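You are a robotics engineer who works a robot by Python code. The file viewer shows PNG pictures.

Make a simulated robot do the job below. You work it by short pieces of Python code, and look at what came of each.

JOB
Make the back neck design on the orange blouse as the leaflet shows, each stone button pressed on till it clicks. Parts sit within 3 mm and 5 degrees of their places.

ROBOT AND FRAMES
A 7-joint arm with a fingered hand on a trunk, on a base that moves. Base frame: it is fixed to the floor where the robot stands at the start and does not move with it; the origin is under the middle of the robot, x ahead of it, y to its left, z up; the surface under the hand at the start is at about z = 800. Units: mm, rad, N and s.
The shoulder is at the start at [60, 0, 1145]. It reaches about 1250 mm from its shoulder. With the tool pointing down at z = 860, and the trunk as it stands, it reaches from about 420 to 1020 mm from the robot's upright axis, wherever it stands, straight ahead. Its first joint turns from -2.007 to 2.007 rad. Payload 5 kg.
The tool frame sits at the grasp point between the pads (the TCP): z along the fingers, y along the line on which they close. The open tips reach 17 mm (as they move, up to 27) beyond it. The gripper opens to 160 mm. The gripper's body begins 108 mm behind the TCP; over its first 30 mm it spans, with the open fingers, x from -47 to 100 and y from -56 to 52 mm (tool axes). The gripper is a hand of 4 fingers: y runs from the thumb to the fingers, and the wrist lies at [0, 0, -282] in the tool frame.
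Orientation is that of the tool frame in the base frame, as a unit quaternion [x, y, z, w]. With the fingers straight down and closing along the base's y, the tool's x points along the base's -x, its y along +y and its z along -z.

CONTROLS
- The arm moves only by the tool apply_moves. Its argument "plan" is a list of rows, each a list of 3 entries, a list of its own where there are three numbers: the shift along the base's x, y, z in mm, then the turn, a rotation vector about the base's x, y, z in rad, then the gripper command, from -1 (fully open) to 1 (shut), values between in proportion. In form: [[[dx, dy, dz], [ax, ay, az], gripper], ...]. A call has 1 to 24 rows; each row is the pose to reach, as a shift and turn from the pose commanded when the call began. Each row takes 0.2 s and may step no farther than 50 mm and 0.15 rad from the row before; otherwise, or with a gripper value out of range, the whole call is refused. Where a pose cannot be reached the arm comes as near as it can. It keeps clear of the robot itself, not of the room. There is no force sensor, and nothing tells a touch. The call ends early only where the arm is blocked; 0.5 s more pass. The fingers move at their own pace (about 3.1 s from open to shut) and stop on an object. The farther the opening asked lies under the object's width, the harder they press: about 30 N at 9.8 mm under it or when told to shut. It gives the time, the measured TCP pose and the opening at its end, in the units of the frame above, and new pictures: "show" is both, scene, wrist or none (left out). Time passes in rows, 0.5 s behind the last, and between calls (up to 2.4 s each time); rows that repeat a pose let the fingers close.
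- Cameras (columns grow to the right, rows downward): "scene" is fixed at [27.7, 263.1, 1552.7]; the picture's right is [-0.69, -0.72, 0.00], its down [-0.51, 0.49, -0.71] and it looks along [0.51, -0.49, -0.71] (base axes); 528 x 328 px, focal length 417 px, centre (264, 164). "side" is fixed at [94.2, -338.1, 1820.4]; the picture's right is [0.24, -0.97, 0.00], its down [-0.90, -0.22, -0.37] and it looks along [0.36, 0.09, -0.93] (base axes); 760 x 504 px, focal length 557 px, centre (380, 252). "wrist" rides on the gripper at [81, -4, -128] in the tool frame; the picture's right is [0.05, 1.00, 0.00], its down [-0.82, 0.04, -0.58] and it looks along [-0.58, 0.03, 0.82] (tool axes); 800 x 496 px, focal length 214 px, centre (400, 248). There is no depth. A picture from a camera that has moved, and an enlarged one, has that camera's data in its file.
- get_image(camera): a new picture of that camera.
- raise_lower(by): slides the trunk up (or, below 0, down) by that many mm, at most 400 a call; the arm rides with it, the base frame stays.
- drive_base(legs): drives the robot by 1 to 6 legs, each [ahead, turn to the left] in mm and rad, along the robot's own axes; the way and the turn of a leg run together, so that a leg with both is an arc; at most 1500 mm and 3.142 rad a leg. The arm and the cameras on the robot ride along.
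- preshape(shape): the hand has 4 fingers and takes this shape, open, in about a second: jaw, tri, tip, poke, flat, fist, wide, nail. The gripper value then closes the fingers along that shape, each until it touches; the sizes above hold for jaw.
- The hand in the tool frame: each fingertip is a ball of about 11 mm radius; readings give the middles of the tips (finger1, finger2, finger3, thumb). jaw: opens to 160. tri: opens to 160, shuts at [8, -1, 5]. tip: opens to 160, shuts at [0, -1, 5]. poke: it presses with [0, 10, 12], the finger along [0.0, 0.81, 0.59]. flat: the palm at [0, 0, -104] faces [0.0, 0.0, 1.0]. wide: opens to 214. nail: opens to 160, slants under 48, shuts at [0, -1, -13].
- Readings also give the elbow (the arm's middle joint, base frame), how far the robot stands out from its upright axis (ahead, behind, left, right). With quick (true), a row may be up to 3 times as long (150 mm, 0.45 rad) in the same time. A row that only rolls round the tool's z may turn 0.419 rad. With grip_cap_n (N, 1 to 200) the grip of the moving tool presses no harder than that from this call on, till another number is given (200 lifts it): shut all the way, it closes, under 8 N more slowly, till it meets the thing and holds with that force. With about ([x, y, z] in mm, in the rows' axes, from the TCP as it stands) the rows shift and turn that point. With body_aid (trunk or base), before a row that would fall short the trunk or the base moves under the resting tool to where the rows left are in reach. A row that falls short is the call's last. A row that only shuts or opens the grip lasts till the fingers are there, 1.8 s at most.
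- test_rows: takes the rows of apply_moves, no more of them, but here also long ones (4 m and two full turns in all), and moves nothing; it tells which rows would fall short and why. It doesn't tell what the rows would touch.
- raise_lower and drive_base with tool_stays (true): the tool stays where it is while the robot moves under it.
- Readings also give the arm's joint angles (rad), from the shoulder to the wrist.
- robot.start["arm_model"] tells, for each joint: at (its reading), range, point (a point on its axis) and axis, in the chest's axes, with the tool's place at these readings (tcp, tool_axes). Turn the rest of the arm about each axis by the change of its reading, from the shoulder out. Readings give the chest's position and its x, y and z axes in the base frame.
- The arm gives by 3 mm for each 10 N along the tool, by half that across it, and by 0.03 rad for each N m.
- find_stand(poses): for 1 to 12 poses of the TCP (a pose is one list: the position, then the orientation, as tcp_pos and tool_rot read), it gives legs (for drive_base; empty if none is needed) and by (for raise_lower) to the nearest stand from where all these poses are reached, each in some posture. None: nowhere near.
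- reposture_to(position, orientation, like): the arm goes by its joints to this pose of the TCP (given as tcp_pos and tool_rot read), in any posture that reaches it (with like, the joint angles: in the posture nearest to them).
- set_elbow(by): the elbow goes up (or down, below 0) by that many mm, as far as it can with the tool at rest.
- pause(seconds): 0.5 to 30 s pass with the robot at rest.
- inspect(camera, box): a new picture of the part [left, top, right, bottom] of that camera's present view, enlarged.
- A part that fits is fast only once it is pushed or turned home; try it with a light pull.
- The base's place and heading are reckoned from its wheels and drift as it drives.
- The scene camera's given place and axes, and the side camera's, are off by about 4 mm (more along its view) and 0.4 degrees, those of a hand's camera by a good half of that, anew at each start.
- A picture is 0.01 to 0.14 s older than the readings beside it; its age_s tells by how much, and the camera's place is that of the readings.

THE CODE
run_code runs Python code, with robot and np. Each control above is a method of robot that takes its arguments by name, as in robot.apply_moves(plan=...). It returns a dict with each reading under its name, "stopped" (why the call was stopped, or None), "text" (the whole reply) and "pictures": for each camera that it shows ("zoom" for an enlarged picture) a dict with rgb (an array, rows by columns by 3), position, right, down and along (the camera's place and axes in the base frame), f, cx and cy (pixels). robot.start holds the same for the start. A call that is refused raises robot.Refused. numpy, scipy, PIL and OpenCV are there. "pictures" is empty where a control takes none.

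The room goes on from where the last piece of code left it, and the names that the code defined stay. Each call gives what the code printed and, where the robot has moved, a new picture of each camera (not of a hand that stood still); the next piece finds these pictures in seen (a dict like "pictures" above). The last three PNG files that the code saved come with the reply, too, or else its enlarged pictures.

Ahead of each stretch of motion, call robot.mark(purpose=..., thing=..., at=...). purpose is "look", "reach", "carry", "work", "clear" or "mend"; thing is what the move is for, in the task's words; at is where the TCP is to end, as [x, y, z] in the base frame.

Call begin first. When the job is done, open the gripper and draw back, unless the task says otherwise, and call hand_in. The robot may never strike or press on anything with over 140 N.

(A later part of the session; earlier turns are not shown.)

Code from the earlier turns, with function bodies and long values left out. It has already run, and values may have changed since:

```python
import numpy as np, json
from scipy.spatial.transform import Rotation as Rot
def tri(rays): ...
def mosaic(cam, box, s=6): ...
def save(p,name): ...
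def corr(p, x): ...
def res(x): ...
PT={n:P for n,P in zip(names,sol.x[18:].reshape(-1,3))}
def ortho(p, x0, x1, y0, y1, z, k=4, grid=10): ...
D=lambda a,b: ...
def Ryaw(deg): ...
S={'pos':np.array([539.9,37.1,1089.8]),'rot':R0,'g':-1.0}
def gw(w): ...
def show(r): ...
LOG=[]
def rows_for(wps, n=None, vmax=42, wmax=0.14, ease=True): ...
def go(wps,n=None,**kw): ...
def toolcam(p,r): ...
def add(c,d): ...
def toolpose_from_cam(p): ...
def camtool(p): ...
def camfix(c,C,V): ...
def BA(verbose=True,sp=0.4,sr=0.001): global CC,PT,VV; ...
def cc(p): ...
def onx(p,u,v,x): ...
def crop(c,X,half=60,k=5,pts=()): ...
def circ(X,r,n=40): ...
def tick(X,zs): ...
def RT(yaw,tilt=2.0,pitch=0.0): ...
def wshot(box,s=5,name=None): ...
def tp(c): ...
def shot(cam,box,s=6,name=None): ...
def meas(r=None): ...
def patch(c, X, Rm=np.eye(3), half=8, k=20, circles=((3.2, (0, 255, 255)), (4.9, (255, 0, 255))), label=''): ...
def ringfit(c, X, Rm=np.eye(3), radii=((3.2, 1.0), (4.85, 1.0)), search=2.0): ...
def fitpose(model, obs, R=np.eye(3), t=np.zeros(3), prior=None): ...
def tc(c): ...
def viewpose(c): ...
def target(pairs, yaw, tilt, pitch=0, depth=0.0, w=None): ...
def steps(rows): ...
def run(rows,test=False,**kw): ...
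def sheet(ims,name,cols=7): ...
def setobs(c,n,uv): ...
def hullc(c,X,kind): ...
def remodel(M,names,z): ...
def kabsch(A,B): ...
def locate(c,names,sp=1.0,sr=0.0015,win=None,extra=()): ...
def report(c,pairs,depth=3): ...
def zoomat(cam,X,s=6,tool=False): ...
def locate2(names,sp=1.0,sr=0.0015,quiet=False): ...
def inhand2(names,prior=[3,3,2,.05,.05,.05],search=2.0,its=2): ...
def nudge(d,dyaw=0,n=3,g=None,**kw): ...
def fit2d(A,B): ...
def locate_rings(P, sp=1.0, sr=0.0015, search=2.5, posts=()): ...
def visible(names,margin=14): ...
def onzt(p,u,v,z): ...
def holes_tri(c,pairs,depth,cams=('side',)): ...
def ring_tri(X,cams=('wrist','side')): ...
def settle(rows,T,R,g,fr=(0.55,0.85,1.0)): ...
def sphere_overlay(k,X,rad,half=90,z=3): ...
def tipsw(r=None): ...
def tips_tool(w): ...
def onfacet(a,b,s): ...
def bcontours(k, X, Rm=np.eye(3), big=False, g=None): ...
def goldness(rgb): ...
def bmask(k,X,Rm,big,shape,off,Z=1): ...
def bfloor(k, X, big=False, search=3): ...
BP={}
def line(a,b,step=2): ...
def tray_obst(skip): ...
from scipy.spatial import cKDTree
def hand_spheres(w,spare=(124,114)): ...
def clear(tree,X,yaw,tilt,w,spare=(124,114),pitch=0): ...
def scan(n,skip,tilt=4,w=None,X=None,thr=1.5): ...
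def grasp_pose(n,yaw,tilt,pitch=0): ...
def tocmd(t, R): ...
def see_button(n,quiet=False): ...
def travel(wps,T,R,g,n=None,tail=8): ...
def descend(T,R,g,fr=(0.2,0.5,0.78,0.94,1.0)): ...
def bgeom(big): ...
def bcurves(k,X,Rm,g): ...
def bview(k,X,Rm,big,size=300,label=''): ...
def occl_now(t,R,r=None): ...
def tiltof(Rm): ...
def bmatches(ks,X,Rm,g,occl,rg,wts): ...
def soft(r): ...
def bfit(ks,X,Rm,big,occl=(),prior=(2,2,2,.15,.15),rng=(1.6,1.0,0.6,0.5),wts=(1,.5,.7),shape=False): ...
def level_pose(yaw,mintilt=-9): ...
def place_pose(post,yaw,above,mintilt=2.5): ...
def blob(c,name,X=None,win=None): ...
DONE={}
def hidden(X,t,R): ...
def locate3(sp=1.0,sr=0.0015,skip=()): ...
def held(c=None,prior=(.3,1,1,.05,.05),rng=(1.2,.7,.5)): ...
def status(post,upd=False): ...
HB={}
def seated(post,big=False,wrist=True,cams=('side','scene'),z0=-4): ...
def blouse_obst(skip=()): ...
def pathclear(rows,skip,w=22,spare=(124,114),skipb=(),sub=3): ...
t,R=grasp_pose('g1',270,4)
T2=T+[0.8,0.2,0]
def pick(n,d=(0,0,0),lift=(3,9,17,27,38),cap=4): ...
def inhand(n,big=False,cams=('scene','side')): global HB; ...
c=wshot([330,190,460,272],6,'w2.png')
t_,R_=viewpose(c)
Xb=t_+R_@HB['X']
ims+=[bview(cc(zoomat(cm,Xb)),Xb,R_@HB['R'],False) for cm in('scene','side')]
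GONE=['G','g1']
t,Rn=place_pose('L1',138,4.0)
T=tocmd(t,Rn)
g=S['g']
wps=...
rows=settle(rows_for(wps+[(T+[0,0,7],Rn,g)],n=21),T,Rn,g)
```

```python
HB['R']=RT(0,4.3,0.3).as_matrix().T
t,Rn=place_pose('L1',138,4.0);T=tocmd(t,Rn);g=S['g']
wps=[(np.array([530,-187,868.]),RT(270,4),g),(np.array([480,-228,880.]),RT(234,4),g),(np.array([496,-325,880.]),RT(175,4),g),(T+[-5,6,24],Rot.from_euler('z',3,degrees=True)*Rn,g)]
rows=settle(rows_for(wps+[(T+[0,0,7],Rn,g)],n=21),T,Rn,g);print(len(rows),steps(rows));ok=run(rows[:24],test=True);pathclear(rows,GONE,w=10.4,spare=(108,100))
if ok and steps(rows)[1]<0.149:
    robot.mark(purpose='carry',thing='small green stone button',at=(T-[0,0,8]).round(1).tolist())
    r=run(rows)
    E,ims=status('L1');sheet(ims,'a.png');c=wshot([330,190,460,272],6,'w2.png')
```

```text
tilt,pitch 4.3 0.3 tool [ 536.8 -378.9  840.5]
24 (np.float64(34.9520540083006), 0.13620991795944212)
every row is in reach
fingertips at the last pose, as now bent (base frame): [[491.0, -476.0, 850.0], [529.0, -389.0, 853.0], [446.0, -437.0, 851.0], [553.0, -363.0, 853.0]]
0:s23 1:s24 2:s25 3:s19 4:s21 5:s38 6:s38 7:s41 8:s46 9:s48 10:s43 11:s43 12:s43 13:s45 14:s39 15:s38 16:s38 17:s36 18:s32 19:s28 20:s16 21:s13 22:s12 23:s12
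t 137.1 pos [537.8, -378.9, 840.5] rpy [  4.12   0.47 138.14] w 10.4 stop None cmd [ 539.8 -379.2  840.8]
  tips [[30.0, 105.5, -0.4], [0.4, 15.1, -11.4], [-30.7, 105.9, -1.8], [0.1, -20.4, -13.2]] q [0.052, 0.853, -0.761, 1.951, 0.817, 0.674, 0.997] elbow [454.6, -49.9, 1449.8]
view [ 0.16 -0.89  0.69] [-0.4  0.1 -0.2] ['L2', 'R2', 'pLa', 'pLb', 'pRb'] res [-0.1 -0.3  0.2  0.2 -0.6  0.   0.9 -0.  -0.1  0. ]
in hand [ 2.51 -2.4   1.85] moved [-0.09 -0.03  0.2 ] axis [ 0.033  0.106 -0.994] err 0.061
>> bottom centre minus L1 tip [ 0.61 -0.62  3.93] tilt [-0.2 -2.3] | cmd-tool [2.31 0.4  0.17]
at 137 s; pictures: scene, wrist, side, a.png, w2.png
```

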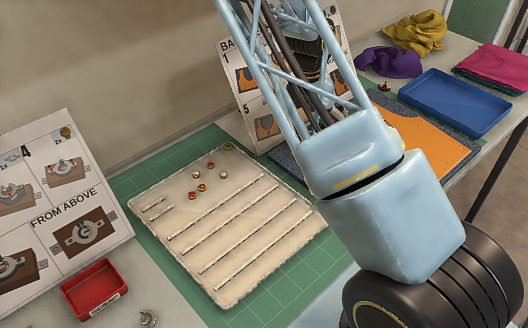

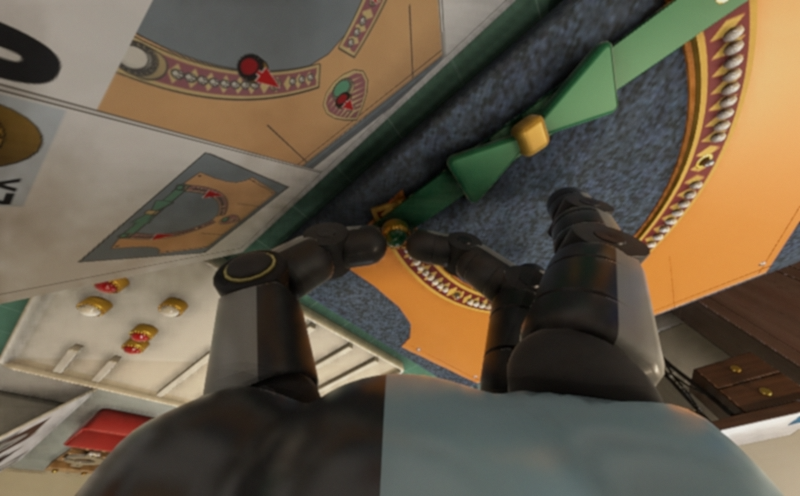

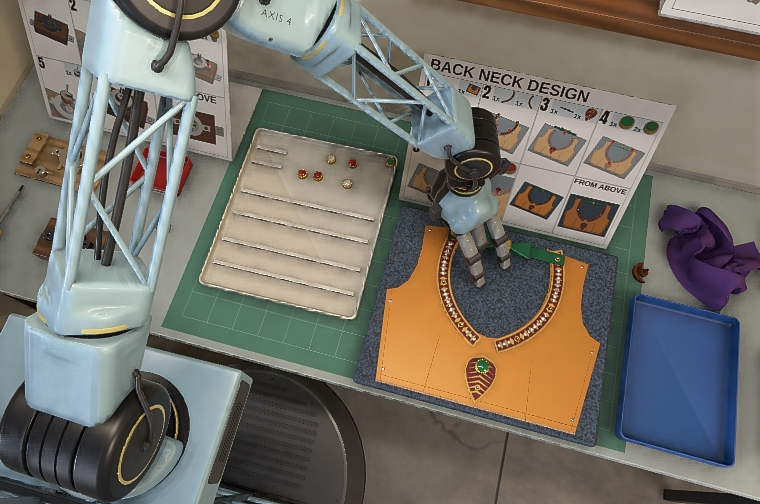

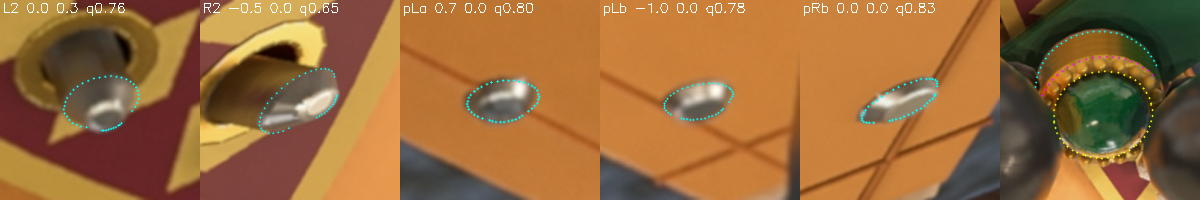

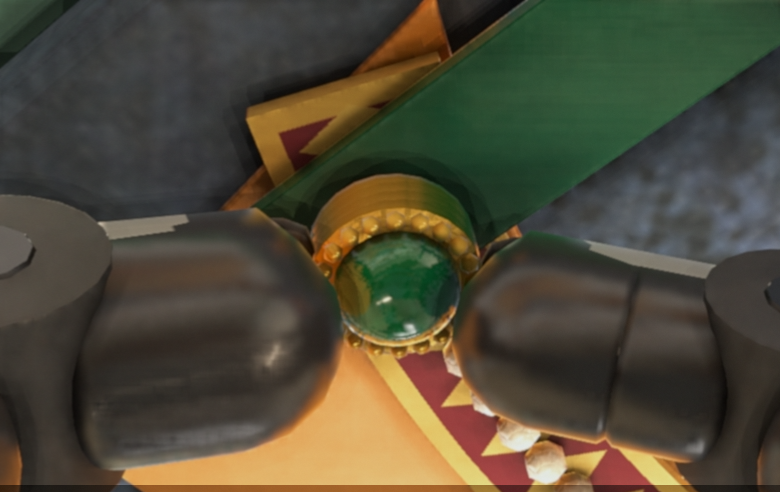

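```python
def lower(post,E,depth=-4.2,k=0.9):
    p=S['pos'].copy();d=np.array([-E[0]*k,-E[1]*k,depth-E[2]])
    rows=[(p+d*[a,a,b],S['rot'],S['g']) for a,b in((0.7,0.12),(1,0.33),(1,0.6),(1,0.85),(1,1))]
    return run(rows)
r=lower('L1',E)
E,ims=status('L1');sheet(ims,'a.png');c=wshot([330,190,460,272],6,'w2.png')
```

```text
t 138.2 pos [539.2, -378.0, 833.7] rpy [  4.18   0.62 138.15] w 10.8 stop None cmd [ 539.3 -378.6  832.7]
  tips [[30.0, 105.5, -0.4], [-0.4, 14.0, -11.5], [-30.2, 104.7, -0.6], [0.1, -20.4, -13.2]] q [0.059, 0.859, -0.749, 1.955, 0.827, 0.66, 0.988] elbow [457.7, -54.4, 1447.4]
view [ 0.33 -2.24 -1.34] [ 0.1 -0.5 -0. ] ['L2', 'R2', 'pLa', 'pLb', 'pRb'] res [ 0.2 -0.3  0.1  0.  -0.6 -0.2  0.9  0.  -0.2  0.1]
in hand [ 2.64 -2.86  1.79] moved [ 0.04 -0.49  0.13] axis [ 0.018  0.057 -0.998] err 0.072
>> bottom centre minus L1 tip [ 0.13 -0.14 -2.53] tilt [1.  0.4] | cmd-tool [ 2.65  0.74 -1.46]
at 138 s; pictures: scene, wrist, side, a.png, w2.png
```

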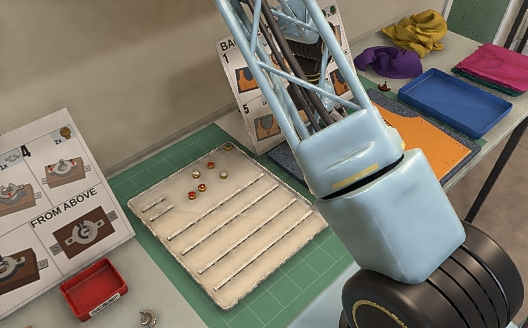

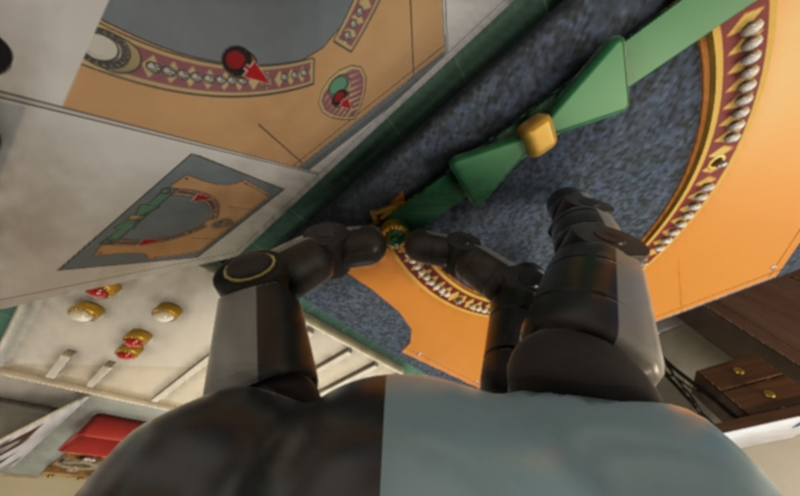

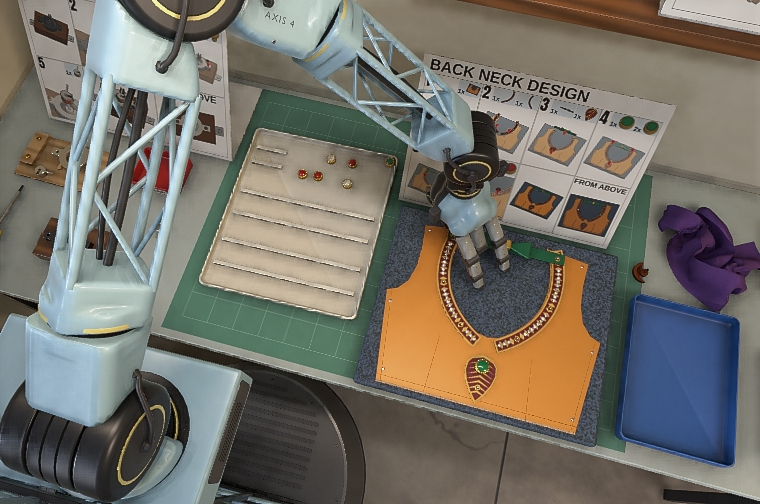

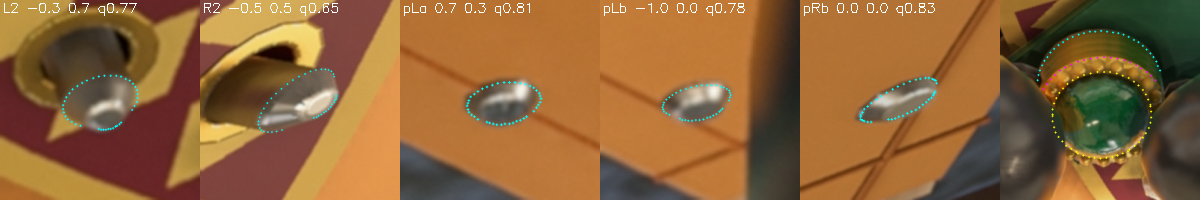

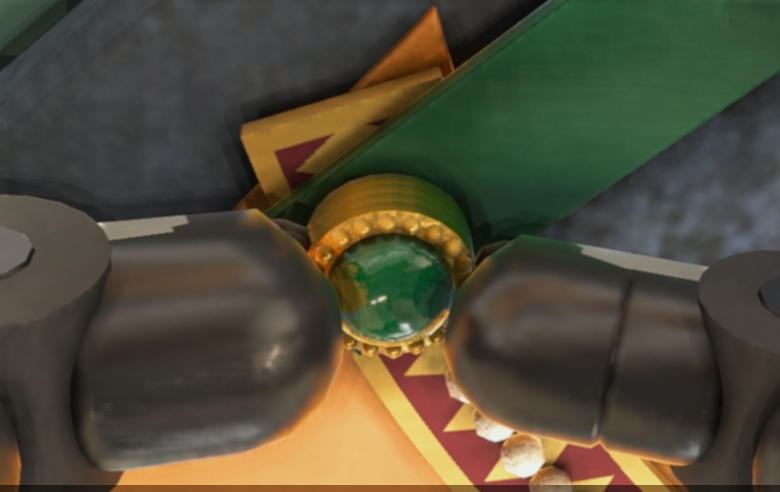

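```python
for l in LOG[-16:-5]: print(l[0].round(1),round(l[2],2),l[3]['tcp_pos'],l[3]['grip_width'],l[3]['time_s'])
robot.mark(purpose='work',thing='small green stone button',at=(S['pos']-[0,0,2]).round(1).tolist())
p=S['pos'].copy()
r=run([(p-[0,0,h],S['rot'],1.0) for h in(2,4.5,7)],grip_cap_n=6)
E,ims=status('L1');sheet(ims,'a.png');c=wshot([330,190,460,272],6,'w2.png')
```

```text
[ 296.5 -464.5  889.8] 0.15 [294.0, -463.1, 890.7] 67.7 102.6
[667.5 -47.1 821.5] 0.65 [665.3, -47.3, 822.0] 27.8 108.3
[667.7 -47.1 806.5] 0.65 [666.8, -46.8, 806.1] 27.8 109.8
[667.7 -47.1 806.5] 1.0 [665.2, -45.9, 807.1] 19.3 111.1
[658.7 -47.1 844.5] 1.0 [658.0, -48.4, 845.4] 18.7 112.6
[ 299.8 -473.3  838.3] 1.0 [299.4, -474.0, 837.8] 18.8 117.3
[ 299.9 -473.   830.1] 1.0 [299.6, -471.7, 831.0] 18.8 118.8
[ 299.6 -473.2  824.1] 1.0 [299.0, -472.3, 830.5] 18.7 119.8
[ 299.6 -473.2  820.1] 1.0 [299.8, -473.3, 829.3] 20.6 120.6
[ 299.6 -473.2  834.1] 1.0 [297.5, -472.7, 832.8] 17.4 121.8
[ 299.6 -473.2  844.1] 0.62 [298.4, -472.3, 844.5] 29.5 123.9
t 139.0 pos [539.9, -377.6, 832.0] rpy [  4.03   0.69 138.04] w 13.2 stop None cmd [ 539.3 -378.6  825.7]
  tips [[30.2, 103.7, -0.2], [0.4, 15.8, -13.2], [-30.5, 103.3, 0.1], [-0.3, -19.5, -15.1]] q [0.065, 0.86, -0.744, 1.951, 0.831, 0.656, 0.984] elbow [457.8, -55.9, 1443.6]
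view [ 0.22 -0.44  0.92] [-1.8  0.4  0.2] ['L2', 'R2', 'pLa', 'pRb'] res [-0.  -0.   0.1  0.4 -0.3 -0.3  0.2 -0.2]
in hand [ 2.35 -2.99  0.46] moved [-0.25 -0.62 -1.2 ] axis [ 0.039  0.078 -0.996] err 0.082
>> bottom centre minus L1 tip [ 0.36 -0.2  -2.68] tilt [ 0.9 -1.3] | cmd-tool [ 2.34  1.15 -6.99]
at 139 s; pictures: scene, wrist, side, a.png, w2.png
```

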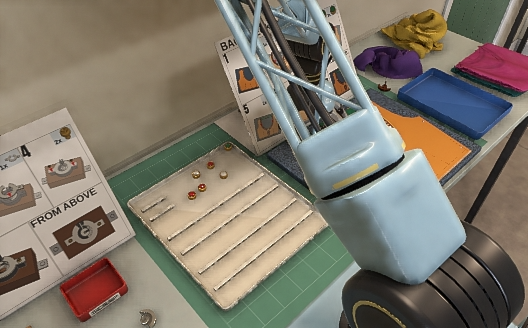

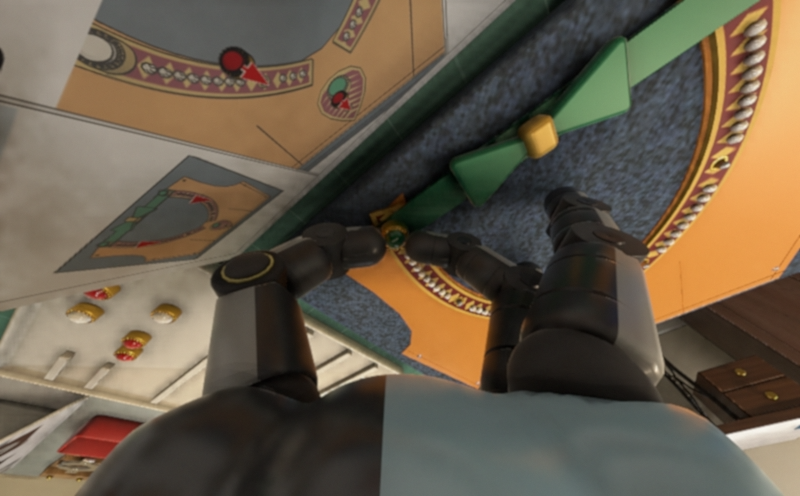

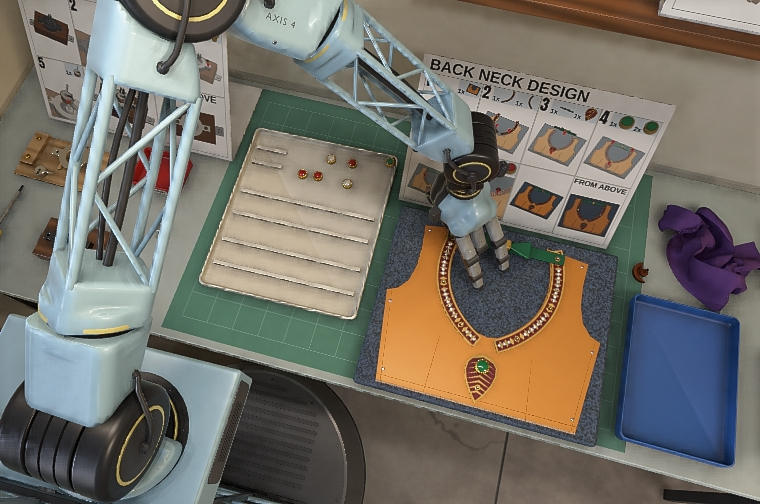

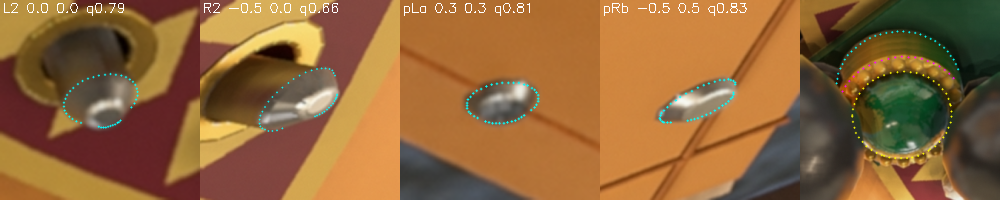

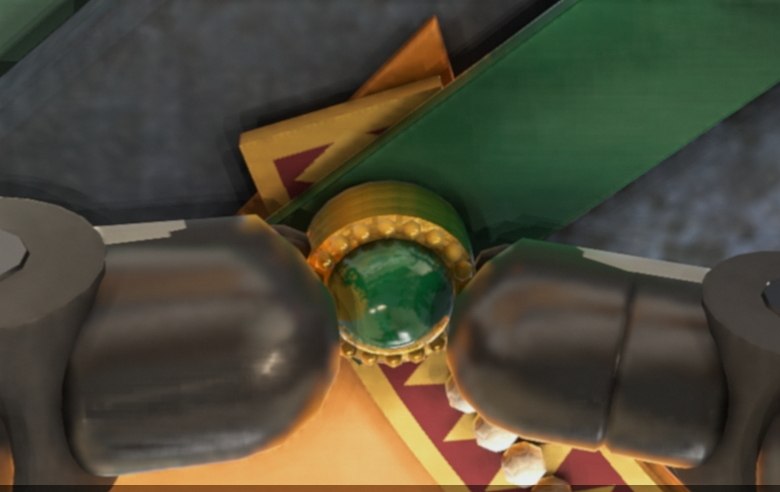

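```python
def depth(post,z0=None):
    c,ims=locate3(skip=[post]);z=zoomat('wrist',PT[post]+[0,0,1]);k=cc(z);t,R=viewpose(z)
    X,Rm,e=bfit([k],PT[post]+[0,0,-3.3 if z0 is None else z0],np.eye(3),HB.get('big',False),occl_now(t,R),prior=(.3,.3,2,.05,.05),rng=(1.6,1.0,0.6,0.5))
    E=X-PT[post];dv=X+[0,0,6]-k['position'];a=(E[:2]@dv[:2])/(dv[:2]@dv[:2])
    print('>>',post,'bottom minus tip',E.round(2),'on-axis depth',round(E[2]-a*dv[2],2),'tilt',tiltof(Rm),'err',round(e,3),'| cmd-tool',(S['pos']-t).round(2))
    return E,bview(k,X,Rm,HB.get('big',False))
E,im0=depth('L1')
p=S['pos'].copy()
r=run([(p-[0,0,h],S['rot'],1.0) for h in(2,4)],grip_cap_n=8)
E,im1=depth('L1');sheet([im0,im1],'a.png');c=wshot([330,190,460,272],6,'w2.png')
```

```text
view [ 0.27 -0.43  0.96] [-1.9  0.4  0.1] ['L2', 'R2', 'pLa', 'pRb'] res [-0.  -0.2  0.1  0.6 -0.4 -0.2  0.2 -0.4]
>> L1 bottom minus tip [-0.04  0.07 -3.5 ] on-axis depth -3.39 tilt [ 1.8 -1.5] err 0.083 | cmd-tool [ 2.3   1.14 -7.03]
t 139.6 pos [538.8, -378.8, 832.8] rpy [  3.99   0.79 138.04] w 15.1 stop None cmd [ 539.3 -378.6  821.7]
  tips [[29.8, 107.3, -1.0], [0.4, 15.8, -13.2], [-30.1, 106.5, -1.0], [0.3, -19.9, -15.7]] q [0.065, 0.862, -0.742, 1.951, 0.833, 0.654, 0.984] elbow [456.8, -54.1, 1444.0]
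view [ 0.22 -0.66 -0.35] [-1.1 -0.8 -1.9] ['L2', 'R2', 'pLa', 'pRb'] res [ 0.  -0.3  0.3  0.1 -0.2 -0.2 -0.2  0.1]
>> L1 bottom minus tip [ 0.2  -0.09 -2.97] on-axis depth -3.3 tilt [0.9 0. ] err 0.078 | cmd-tool [  2.09   0.84 -10.02]
at 140 s; pictures: scene, wrist, side, a.png, w2.png
```

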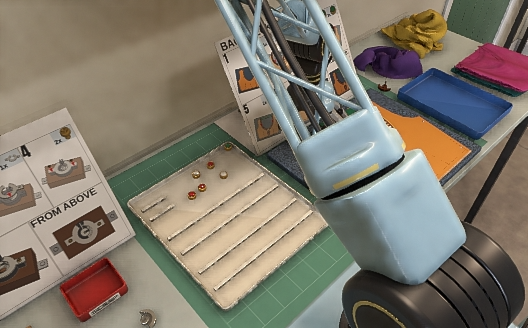

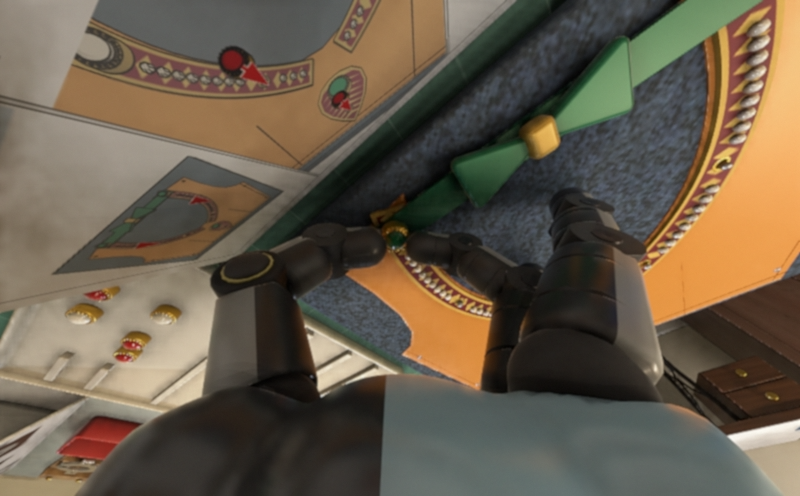

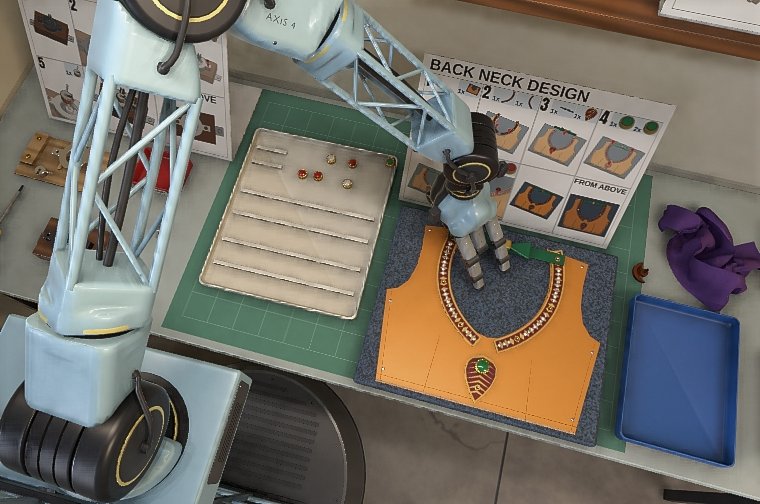

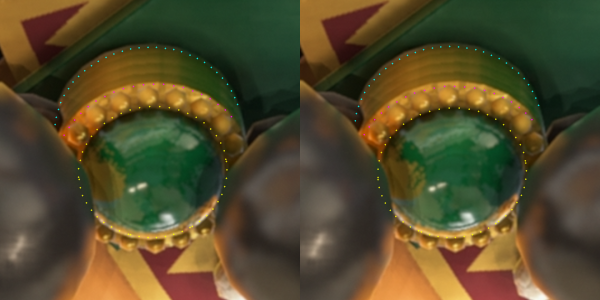

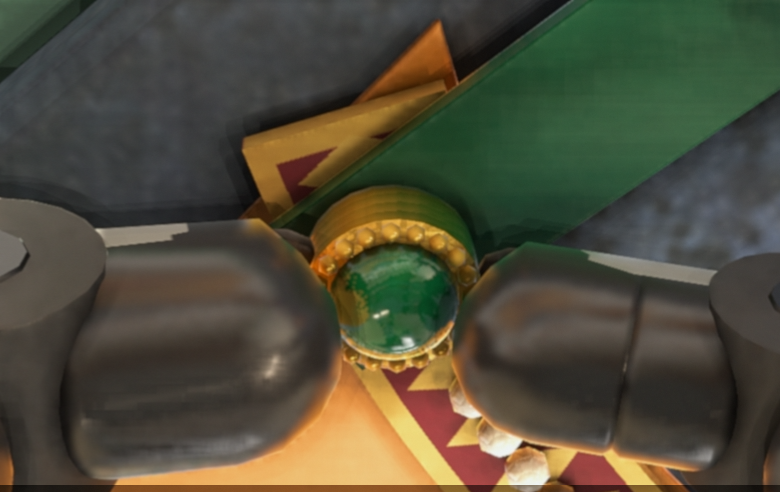

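```python
p=S['pos'].copy()
r=run([(p+[0,0,h],S['rot'],1.0) for h in(5,10,13,15,16)],grip_cap_n=4)
E,im2=depth('L1');sheet([im0,im1,im2],'a.png');c=wshot([330,190,460,272],6,'w2.png')
```

```text
t 141.1 pos [537.8, -379.5, 838.2] rpy [  4.26   0.41 138.03] w 9.0 stop None cmd [ 539.3 -378.6  837.7]
  tips [[30.2, 104.3, 0.2], [0.0, 13.9, -11.5], [-29.4, 103.4, -0.2], [-0.9, -19.9, -13.5]] q [0.056, 0.855, -0.752, 1.955, 0.819, 0.663, 0.995] elbow [456.5, -53.9, 1447.8]
view [-0.66  0.18 -0.44] [-0.9  0.6  0.1] ['L2', 'R2', 'pLa', 'pLb', 'pRb'] res [ 0.  -0.4 -0.1  0.4 -0.7 -0.1  0.9 -0.1  0.2 -0. ]
>> L1 bottom minus tip [ 0.22 -0.24 -3.18] on-axis depth -3.69 tilt [-0.1  1.1] err 0.068 | cmd-tool [3.16 1.31 1.66]
at 141 s; pictures: scene, wrist, side, a.png, w2.png
```

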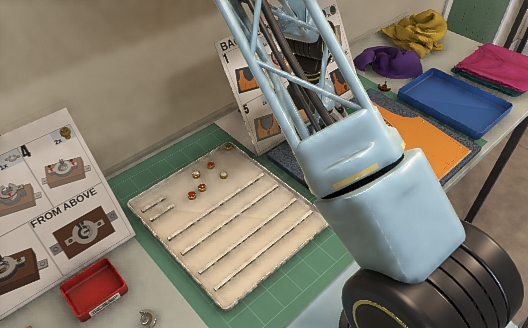

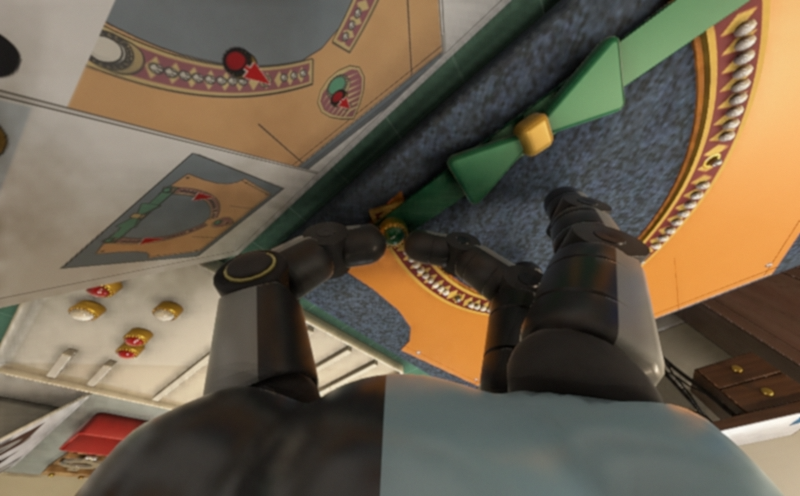

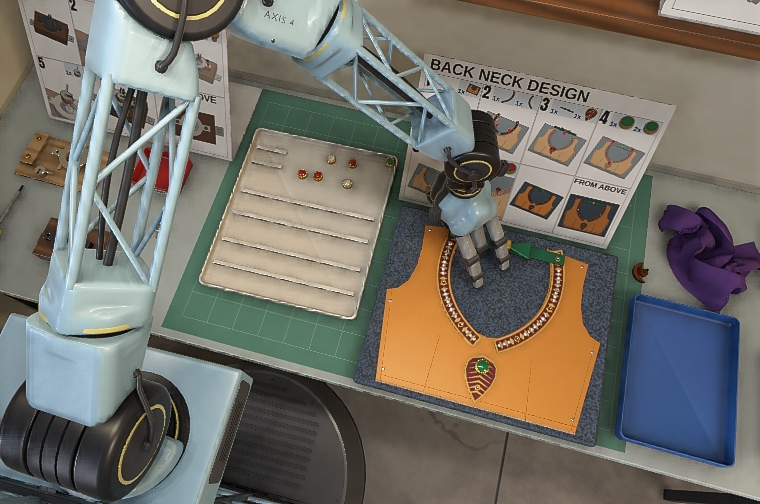

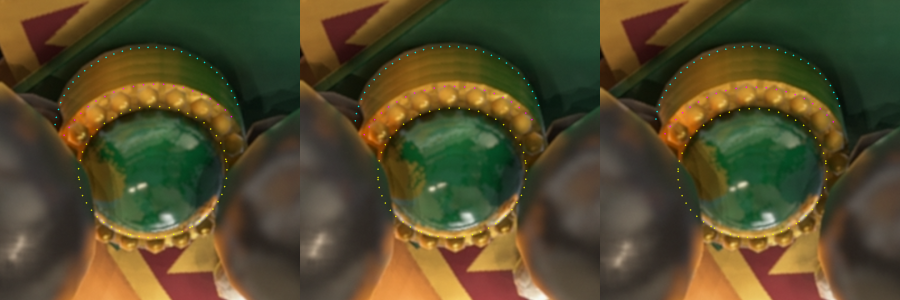

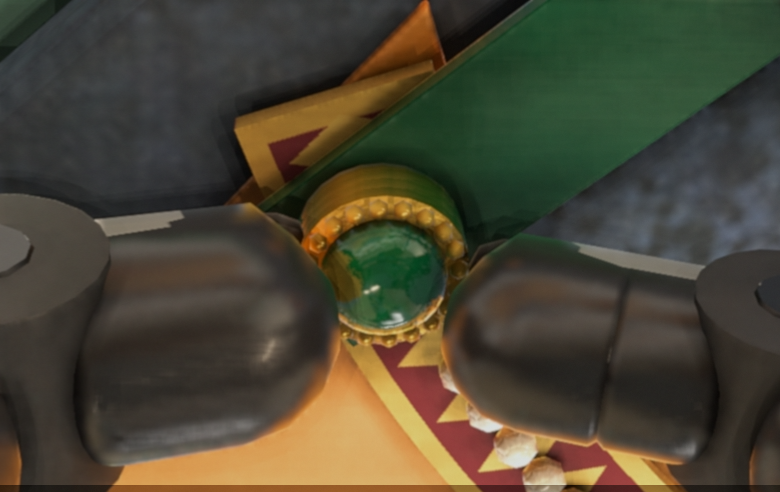

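```python
seenw={}
for l in LOG:
    d=l[3]
    if d.get('shape')=='nail' and l[2]<0.99: seenw[round(d['grip_width'])]=d['fingertips']
for k in sorted(seenw): print(k,seenw[k])
print({k:v for k,v in robot.start['arm_model'].items()} if isinstance(robot.start['arm_model'],dict) else robot.start['arm_model'])
print(S['last']['text'])
a=zoomat('side',BP['g2']+[0,0,5]);b=zoomat('scene',BP['g2']+[0,0,5])
save(a,'a.png');save(b,'b.png')
Xs,im=bfloor(cc(a),BP['g2']);print(Xs-BP['g2']);Xs,im=bfloor(cc(b),BP['g2']);print(Xs-BP['g2'])
```

```text
15 [[29.6, 108.2, -3.3], [-0.8, 17.4, -12.0], [-29.1, 107.6, -3.2], [0.5, -21.3, -14.1]]
18 [[30.2, 116.3, -8.5], [0.4, 18.0, -12.2], [-30.8, 116.4, -7.2], [0.5, -21.3, -14.1]]
22 [[29.9, 124.6, -14.5], [0.3, 21.0, -12.3], [-30.1, 125.4, -14.8], [0.1, -23.9, -14.0]]
25 [[29.4, 125.2, -15.2], [-0.3, 23.1, -12.4], [-30.4, 125.1, -15.4], [-0.7, -25.9, -13.0]]
28 [[30.9, 124.6, -15.2], [-0.6, 24.2, -11.4], [-29.8, 125.2, -15.1], [0.4, -27.2, -14.3]]
30 [[29.6, 119.9, -10.3], [0.2, 24.5, -10.5], [-30.1, 125.4, -14.8], [-0.3, -27.9, -14.5]]
31 [[30.4, 125.6, -15.3], [-0.5, 25.0, -11.9], [-30.0, 125.1, -14.6], [0.5, -27.8, -13.7]]
32 [[29.9, 123.7, -14.1], [-0.5, 25.0, -11.9], [-30.2, 124.0, -13.7], [0.4, -31.1, -14.6]]
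33 [[30.0, 123.9, -14.4], [-0.5, 26.5, -11.8], [-30.4, 124.0, -14.4], [-0.6, -29.5, -13.7]]
34 [[29.8, 124.2, -15.2], [-0.5, 26.5, -11.8], [-30.7, 124.5, -15.8], [-0.6, -29.5, -13.7]]
35 [[29.8, 124.2, -15.2], [-0.4, 28.3, -11.4], [-30.7, 124.5, -15.8], [-0.6, -29.5, -13.7]]
36 [[29.4, 125.2, -15.0], [0.1, 28.3, -12.0], [-30.6, 124.9, -15.4], [-0.8, -30.8, -13.9]]
{'at': [0.38851, 0.13073, 0.50056, 2.15635, -0.08186, 0.87197, -1.4097], 'range': [[-1.95477, 1.95477], [-0.31416, 2.70526], [-2.56563, 2.56563], [0.03491, 2.56563], [-2.86234, 2.86234], [-2.00713, 2.00713], [-3.00197, 3.00197]], 'point': [[59.9, -0.1, -99.9], [59.9, -0.1, 0.1], [78.0, -7.5, 148.6], [162.8, -19.8, 490.1], [302.1, -0.7, 428.2], [538.9, 37.8, 226.6], [538.9, 37.8, 156.6]], 'axis': [[0.0, 0.0001, -1.0], [0.3789, 0.9255, 0.0001], [0.1206, -0.0495, 0.9915], [-0.108, 0.9922, 0.0626], [0.7557, 0.1229, -0.6433], [-0.1604, 0.9871, 0.0001], [0.0001, 0.0001, -1.0]], 'slides': [False, False, False, False, False, False, False], 'tcp': [538.9, 37.8, -55.1], 'tool_axes': [[-1.0, 0.0001, -0.0001], [0.0001, 1.0, 0.0001], [0.0001, 0.0001, -1.0]]}
time_s: 141.1
tcp_pos: [537.8, -379.5, 838.2]
tool_rot: [0.933, -0.358, -0.01, 0.036]
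grip_width: 9.0
shape: nail
fingertips: [[30.2, 104.3, 0.2], [0.0, 13.9, -11.5], [-29.4, 103.4, -0.2], [-0.9, -19.9, -13.5]]
joint angles: [0.056, 0.855, -0.752, 1.955, 0.819, 0.663, 0.995]
elbow: [456.5, -53.9, 1447.8]
joints allow a turn about the tool's z of: [2.269, -5.585]
trunk travel left (down, up): [-500.0, 490.0]
robot x, y, heading: [0.4, -1.3, 0.003]
stands out: [634.0, 310.0, 350.0, 493.0]
chest position: [0.5, -0.6, 1145.1]
chest axes: [[1.0, -0.0002, -0.0005], [0.0002, 1.0, 0.0004], [0.0005, -0.0004, 1.0]]
[ 0.1201402  -0.49899559  0.        ]
[-0.0206852  -0.27066422  0.        ]
at 141 s; pictures: a.png, b.png
```

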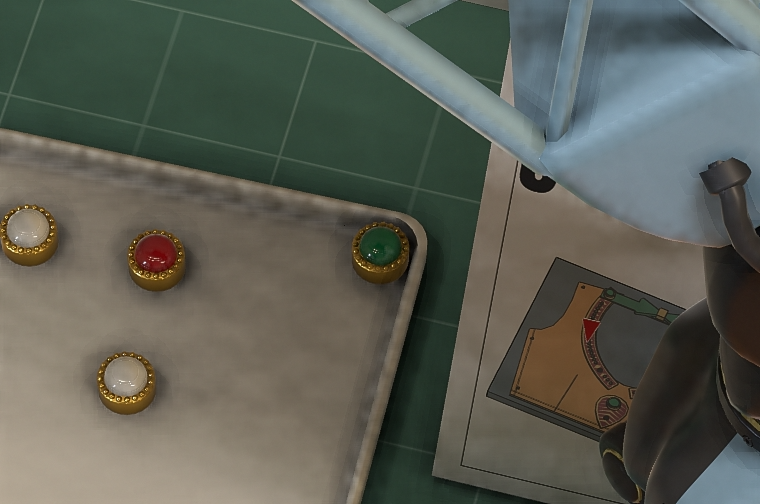

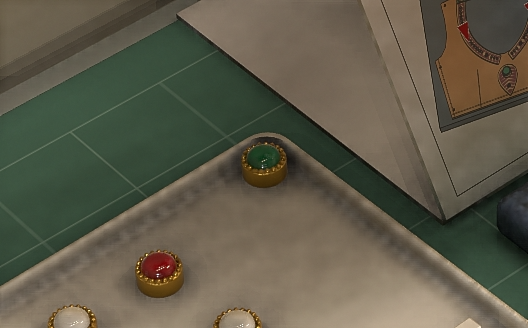

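```python
for l in LOG:
    d=l[3]
    if d['grip_width']>37: print(d.get('shape'),round(l[2],2),d['grip_width'],d['fingertips'])
tree=cKDTree(tray_obst(['G','g1','g2']))
for X in [(622,-190),(625,-182),(630,-190),(635,-190),(640,-190),(645,-185),(650,-185),(655,-190),(645,-195)]:
    print(X,[(y,min(c.values()),min(c,key=c.get)[0]) for y in range(0,125,5) for c in [clear(tree,np.r_[X,812.6],y,4,22,spare=(124,110))] if min(c.values())>0])
```

```text
tip 0.21 61.4 [[30.2, 124.8, -15.0], [-0.5, 40.6, 7.1], [-29.6, 123.0, -13.4], [-0.7, -43.7, 4.8]]
tip 0.21 61.3 [[30.2, 124.8, -15.0], [-0.5, 40.6, 7.1], [-29.6, 123.0, -13.4], [-0.7, -43.7, 4.8]]
tip 1.0 51.8 [[30.2, 124.8, -15.0], [0.4, 37.1, 6.8], [-29.6, 123.0, -13.4], [0.1, -38.7, 4.3]]
tip 0.32 53.2 [[29.9, 125.0, -15.0], [-0.1, 37.6, 7.8], [-29.6, 123.0, -13.4], [-0.2, -39.3, 4.1]]
tip 0.32 53.2 [[29.9, 125.0, -15.0], [-0.1, 37.6, 7.8], [-29.6, 123.0, -13.4], [-0.2, -39.3, 4.1]]
tip 0.18 64.6 [[29.9, 125.0, -15.0], [-0.2, 42.8, 8.0], [-29.6, 123.0, -13.4], [-0.2, -45.2, 3.9]]
tip 0.18 65.1 [[29.9, 125.0, -15.0], [-0.2, 42.8, 8.0], [-29.6, 123.0, -13.4], [-0.2, -45.2, 3.9]]
tip 1.0 51.2 [[29.1, 101.8, 0.5], [0.2, 33.7, 5.9], [-29.7, 103.8, 0.0], [0.1, -38.6, 4.0]]
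tip 1.0 43.4 [[30.2, 96.3, 3.3], [0.5, 31.4, 7.6], [-30.4, 96.8, 4.3], [-0.6, -35.1, 4.2]]
tip 1.0 43.1 [[30.1, 94.7, 4.0], [0.5, 31.4, 7.6], [-29.7, 95.2, 5.0], [-0.6, -35.1, 4.2]]
tip 1.0 43.1 [[30.1, 94.7, 4.0], [0.5, 31.4, 7.6], [-29.7, 95.2, 5.0], [-0.6, -35.1, 4.2]]
tip 1.0 43.2 [[30.1, 94.7, 4.0], [0.5, 31.4, 7.6], [-29.7, 95.2, 5.0], [0.6, -34.5, 4.2]]
tip 0.15 74.5 [[30.1, 123.4, -13.9], [-0.2, 44.0, 7.5], [-30.6, 121.2, -12.3], [0.3, -54.0, 4.3]]
tip 0.15 67.7 [[30.9, 124.6, -15.2], [-0.2, 44.0, 7.5], [-30.1, 122.4, -12.0], [-0.2, -47.3, 4.2]]
(622, -190) [(70, 2.2, 's'), (75, 2.4, 's'), (80, 2.5, 's'), (85, 3.3, 's')]
(625, -182) [(45, 0.4, 't'), (50, 2.7, 's'), (75, 4.0, 's'), (80, 4.0, 't'), (85, 3.6, 't'), (90, 3.0, 's')]
(630, -190) []
(635, -190) []
(640, -190) []
(645, -185) []
(650, -185) []
(655, -190) []
(645, -195) []
at 141 s; pictures: none, as the robot has not moved
```

```python
xs=np.arange(645,604,-4);ys=np.arange(-170,-207,-4)
print('   ',' '.join('%8d'%y for y in ys))
for x in xs:
    row=[]
    for y in ys:
        best=max((min(clear(tree,np.r_[x,y,812.6],yw,4,22,spare=(124,110)).values()),yw) for yw in range(30,105,5))
        row.append('%4.1f@%3d'%best)
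    print(x,' '.join(row))
for yw in(50,70,80): print(yw,clear(tree,np.r_[625,-182,812.6],yw,4,22,spare=(124,110)))
```

```text
-170     -174     -178     -182     -186     -190     -194     -198     -202     -206
645 -3.4@ 40 -2.7@ 30 -3.4@ 40 -3.4@ 40 -3.9@ 40 -4.4@ 50 -5.1@ 60 -5.2@ 65 -5.5@ 70 -5.8@ 80
641 -2.3@ 55 -2.2@ 35 -2.3@ 55 -2.4@ 55 -2.4@ 55 -2.4@ 55 -3.8@ 60 -4.9@ 70 -5.1@ 75 -5.1@ 90
637 -0.2@ 55  0.6@ 55  0.5@ 55  0.5@ 55  0.5@ 55 -0.7@ 55 -3.0@ 60 -3.7@ 70 -4.2@ 75 -4.4@ 80
633 -1.6@ 55  0.6@ 55  2.5@ 55  2.5@ 55  2.4@ 55 -0.7@ 55 -2.2@ 80 -2.2@ 80 -2.3@ 80 -2.6@ 95
629  1.0@ 75  0.9@ 75  1.5@ 50  3.0@ 50  0.8@ 75  0.8@ 75  0.8@ 75  0.7@ 80  0.3@ 95  0.2@ 95
625  3.9@ 80  4.0@ 80  4.0@ 80  4.0@ 80  4.0@ 80  4.0@ 80  4.0@ 75  3.3@ 80  2.0@ 95  3.5@ 95
621  3.6@ 90  3.6@ 90  3.6@ 90  2.9@ 90  2.7@ 85  2.7@ 85  2.1@ 80  2.1@ 80  2.0@ 95  2.6@ 95
617  1.6@ 90  1.6@ 90  1.6@ 90  1.7@ 90  0.7@ 85  0.8@ 85  0.8@ 85 -0.3@ 80  0.5@ 95  0.6@ 95
613 -1.2@ 90 -0.2@ 45  1.1@ 40 -0.2@ 45 -1.1@ 90 -1.1@ 60 -1.2@ 60 -2.5@ 95 -2.4@ 95 -2.4@ 95
609 -1.2@ 40  0.5@ 40  1.2@ 40 -1.8@ 40 -3.0@ 45 -3.2@ 55 -3.5@ 55 -3.7@ 60 -4.3@ 95 -3.5@ 90
605  0.5@ 40  1.3@ 35  0.5@ 40 -1.8@ 40 -3.6@ 80 -3.6@ 80 -3.6@ 80 -3.7@100 -3.7@100 -3.7@ 80
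50 {'thumb': 2.9, 'finger': 4.1, 'spare': 2.7, 'palm': 13.5, 'cam': 61.0}
70 {'thumb': 5.4, 'finger': 11.1, 'spare': -0.2, 'palm': 14.2, 'cam': 37.2}
80 {'thumb': 4.0, 'finger': 14.7, 'spare': 4.2, 'palm': 19.1, 'cam': 24.5}
at 141 s; pictures: none, as the robot has not moved
```

```python
CS=np.array([-28.5,125,-16.3])
Rd=RT(262,-4,7);u=np.array([-0.725,0.688,0])
BP['g2']=np.array([677.3,-217.4,804.75])
ball=np.r_[(BP['g2']-7.3*u)[:2],826.9]
td=ball-Rd.apply(CS);Td=tocmd(td,Rd);print(td,Td)
for nm,c in(('left spare',[31.5,125,-16.3]),('nail',[1.5,0,1.5])): print(nm,(td+Rd.apply(c)).round(1))
g=gw(22);p=S['pos']
pre=[(p,S['rot'],gw(24)),(p+[0,0,3],S['rot'],gw(24))]
Ssave=dict(S);S['pos']=pre[-1][0];S['g']=pre[-1][2]
wps=[(p+[-4,4,26],RT(141,4,.3),g),(np.array([492,-315,884.]),RT(180,3,1),g),(np.array([476,-215,882.]),RT(238,0,4),g),(np.array([515,-177,862.]),RT(261,-3,6.5),g),(Td+[-4,0,26],Rd,g)]
rows=settle(rows_for(wps+[(Td+[0,0,17],Rd,g)],n=21),Td+[0,0,10],Rd,g);print(len(rows),steps(rows));pathclear(rows,GONE+['g2'],skipb=['L1']);
S.update(Ssave);run(rows[:24],test=True)
```

```text
[ 562.4462066  -174.96538374  822.94528253] [ 563.22863819 -173.06323185  823.42943529]
left spare [ 691.4 -163.5  834.2]
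nail [ 562.6 -173.3  821.6]
24 (np.float64(28.611955518623027), 0.12370506834828968)
0:t18 1:t34 2:f42 3:s46 4:s48 5:s49 6:s50 7:s51 8:s54 9:s53 10:s49 11:s49 12:s50 13:s44 14:s38 15:s34 16:s30 17:s10 18:s9 19:s19 20:s11 21:s7 22:s5 23:s4
every row is in reach
fingertips at the last pose, as now bent (base frame): [[670.0, -157.0, 830.0], [577.0, -176.0, 844.0], [660.0, -216.0, 823.0], [543.0, -171.0, 848.0]]
at 141 s; pictures: scene, wrist, side
```

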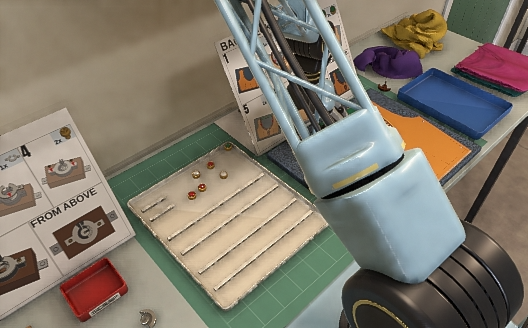

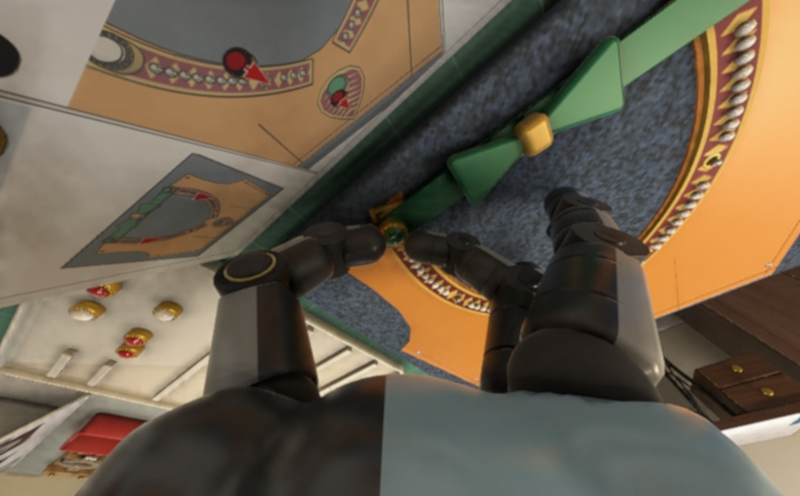

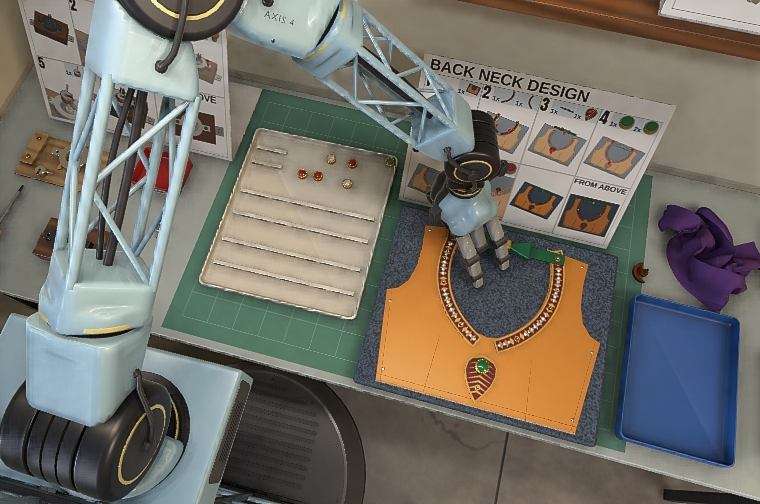

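```python
KW={}
def release(post,thing,w=24):
    global HB
    p=S['pos'].copy();robot.mark(purpose='clear',thing=thing,at=(p+[0,0,25]).round(1).tolist())
    run([(p,S['rot'],gw(w)),(p+[0,0,3],S['rot'],gw(w))]);DONE[post]=True;HB={}
    c,_=locate3();z=zoomat('wrist',PT[post]+[0,0,1]);KW[post]=(cc(z),occl_now(*viewpose(z)))
def seatcheck(post,cams=('side','scene')):
    big=post=='Q1';ks=([KW[post][0]] if post in KW else [])+[cc(zoomat(cm,PT[post]+[0,0,1])) for cm in cams]
    out=[]
    for name,kk in (('all',ks),('fixed',ks[-len(cams):])):
        X,Rm,e=bfit(kk,PT[post]+[0,0,-3.5],np.eye(3),big,KW[post][1] if(post in KW and name=='all') else (),prior=(.5,.5,2,.05,.05));print(post,name,(X-PT[post]).round(2),tiltof(Rm),round(e,3))
        if name=='all': out=[bview(k,X,Rm,big,label=post) for k in kk]
    return out
release('L1','small green stone button')
p=S['pos']
wps=[(p+[-4,4,23],RT(141,4,.3),g),(np.array([490,-312,884.]),RT(181,3,1),g),(np.array([468,-208,882.]),RT(242,0,4),g),(np.array([512,-172,862.]),RT(262,-3,6.5),g),(Td+[-4,0,26],Rd,g)]
rows=settle(rows_for(wps+[(Td+[0,0,17],Rd,g)],n=21),Td+[0,0,10],Rd,g);print(len(rows),steps(rows));pathclear(rows,GONE+['g2'],skipb=['L1'],spare=(125,125))
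if run(rows,test=True) and S['last']['grip_width']>20:
    robot.mark(purpose='reach',thing='small green stone button in the tray corner',at=Td.round(1).tolist())
    r=run(rows)
    sheet(seatcheck('L1'),'a.png')
```

```text
t 142.9 pos [537.1, -377.3, 840.5] rpy [  4.22   0.51 138.14] w 24.1 stop None cmd [ 539.3 -378.6  840.7]
  tips [[30.5, 124.1, -13.3], [0.4, 22.9, -11.7], [-30.5, 124.1, -14.3], [0.0, -26.0, -13.7]] q [0.052, 0.848, -0.756, 1.958, 0.815, 0.667, 0.997] elbow [450.9, -51.6, 1453.3]
view [-0.05 -0.2  -1.01] [-1.2 -0.1 -1.5] ['L2', 'R2', 'pLa', 'pLb', 'pRb'] res [-0.  -0.6  0.2  0.4 -0.8 -0.3  0.7  0.  -0.1  0.1]
24 (np.float64(30.344344269077983), 0.12512389676829477)
0:t18 1:t34 2:f42 3:f47 4:f52 5:s57 6:s58 7:s59 8:s60 9:s62 10:s59 11:s57 12:s54 13:s49 14:s44 15:s42 16:s36 17:s18 18:s16 19:s20 20:s18 21:s14 22:s12 23:s11
every row is in reach
fingertips at the last pose, as now bent (base frame): [[690.0, -162.0, 842.0], [586.0, -177.0, 844.0], [681.0, -221.0, 835.0], [538.0, -171.0, 849.0]]
t 147.9 pos [563.5, -173.5, 832.4] rpy [ -4.     6.78 -98.45] w 22.8 stop None cmd [ 563.2 -173.1  833.4]
  tips [[30.6, 124.0, -14.4], [-0.9, 22.1, -11.4], [-30.1, 123.9, -15.1], [0.2, -24.1, -14.4]] q [0.274, 0.649, -0.133, 2.087, 0.358, 0.532, -0.559] elbow [383.5, -99.0, 1517.8]
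L1 all [-0.16  0.19 -3.95] [0.9 0.8] 0.084
L1 fixed [-0.05  0.31 -4.18] [ 1.1 -1.8] 0.058
at 148 s; pictures: scene, wrist, side, a.png
```

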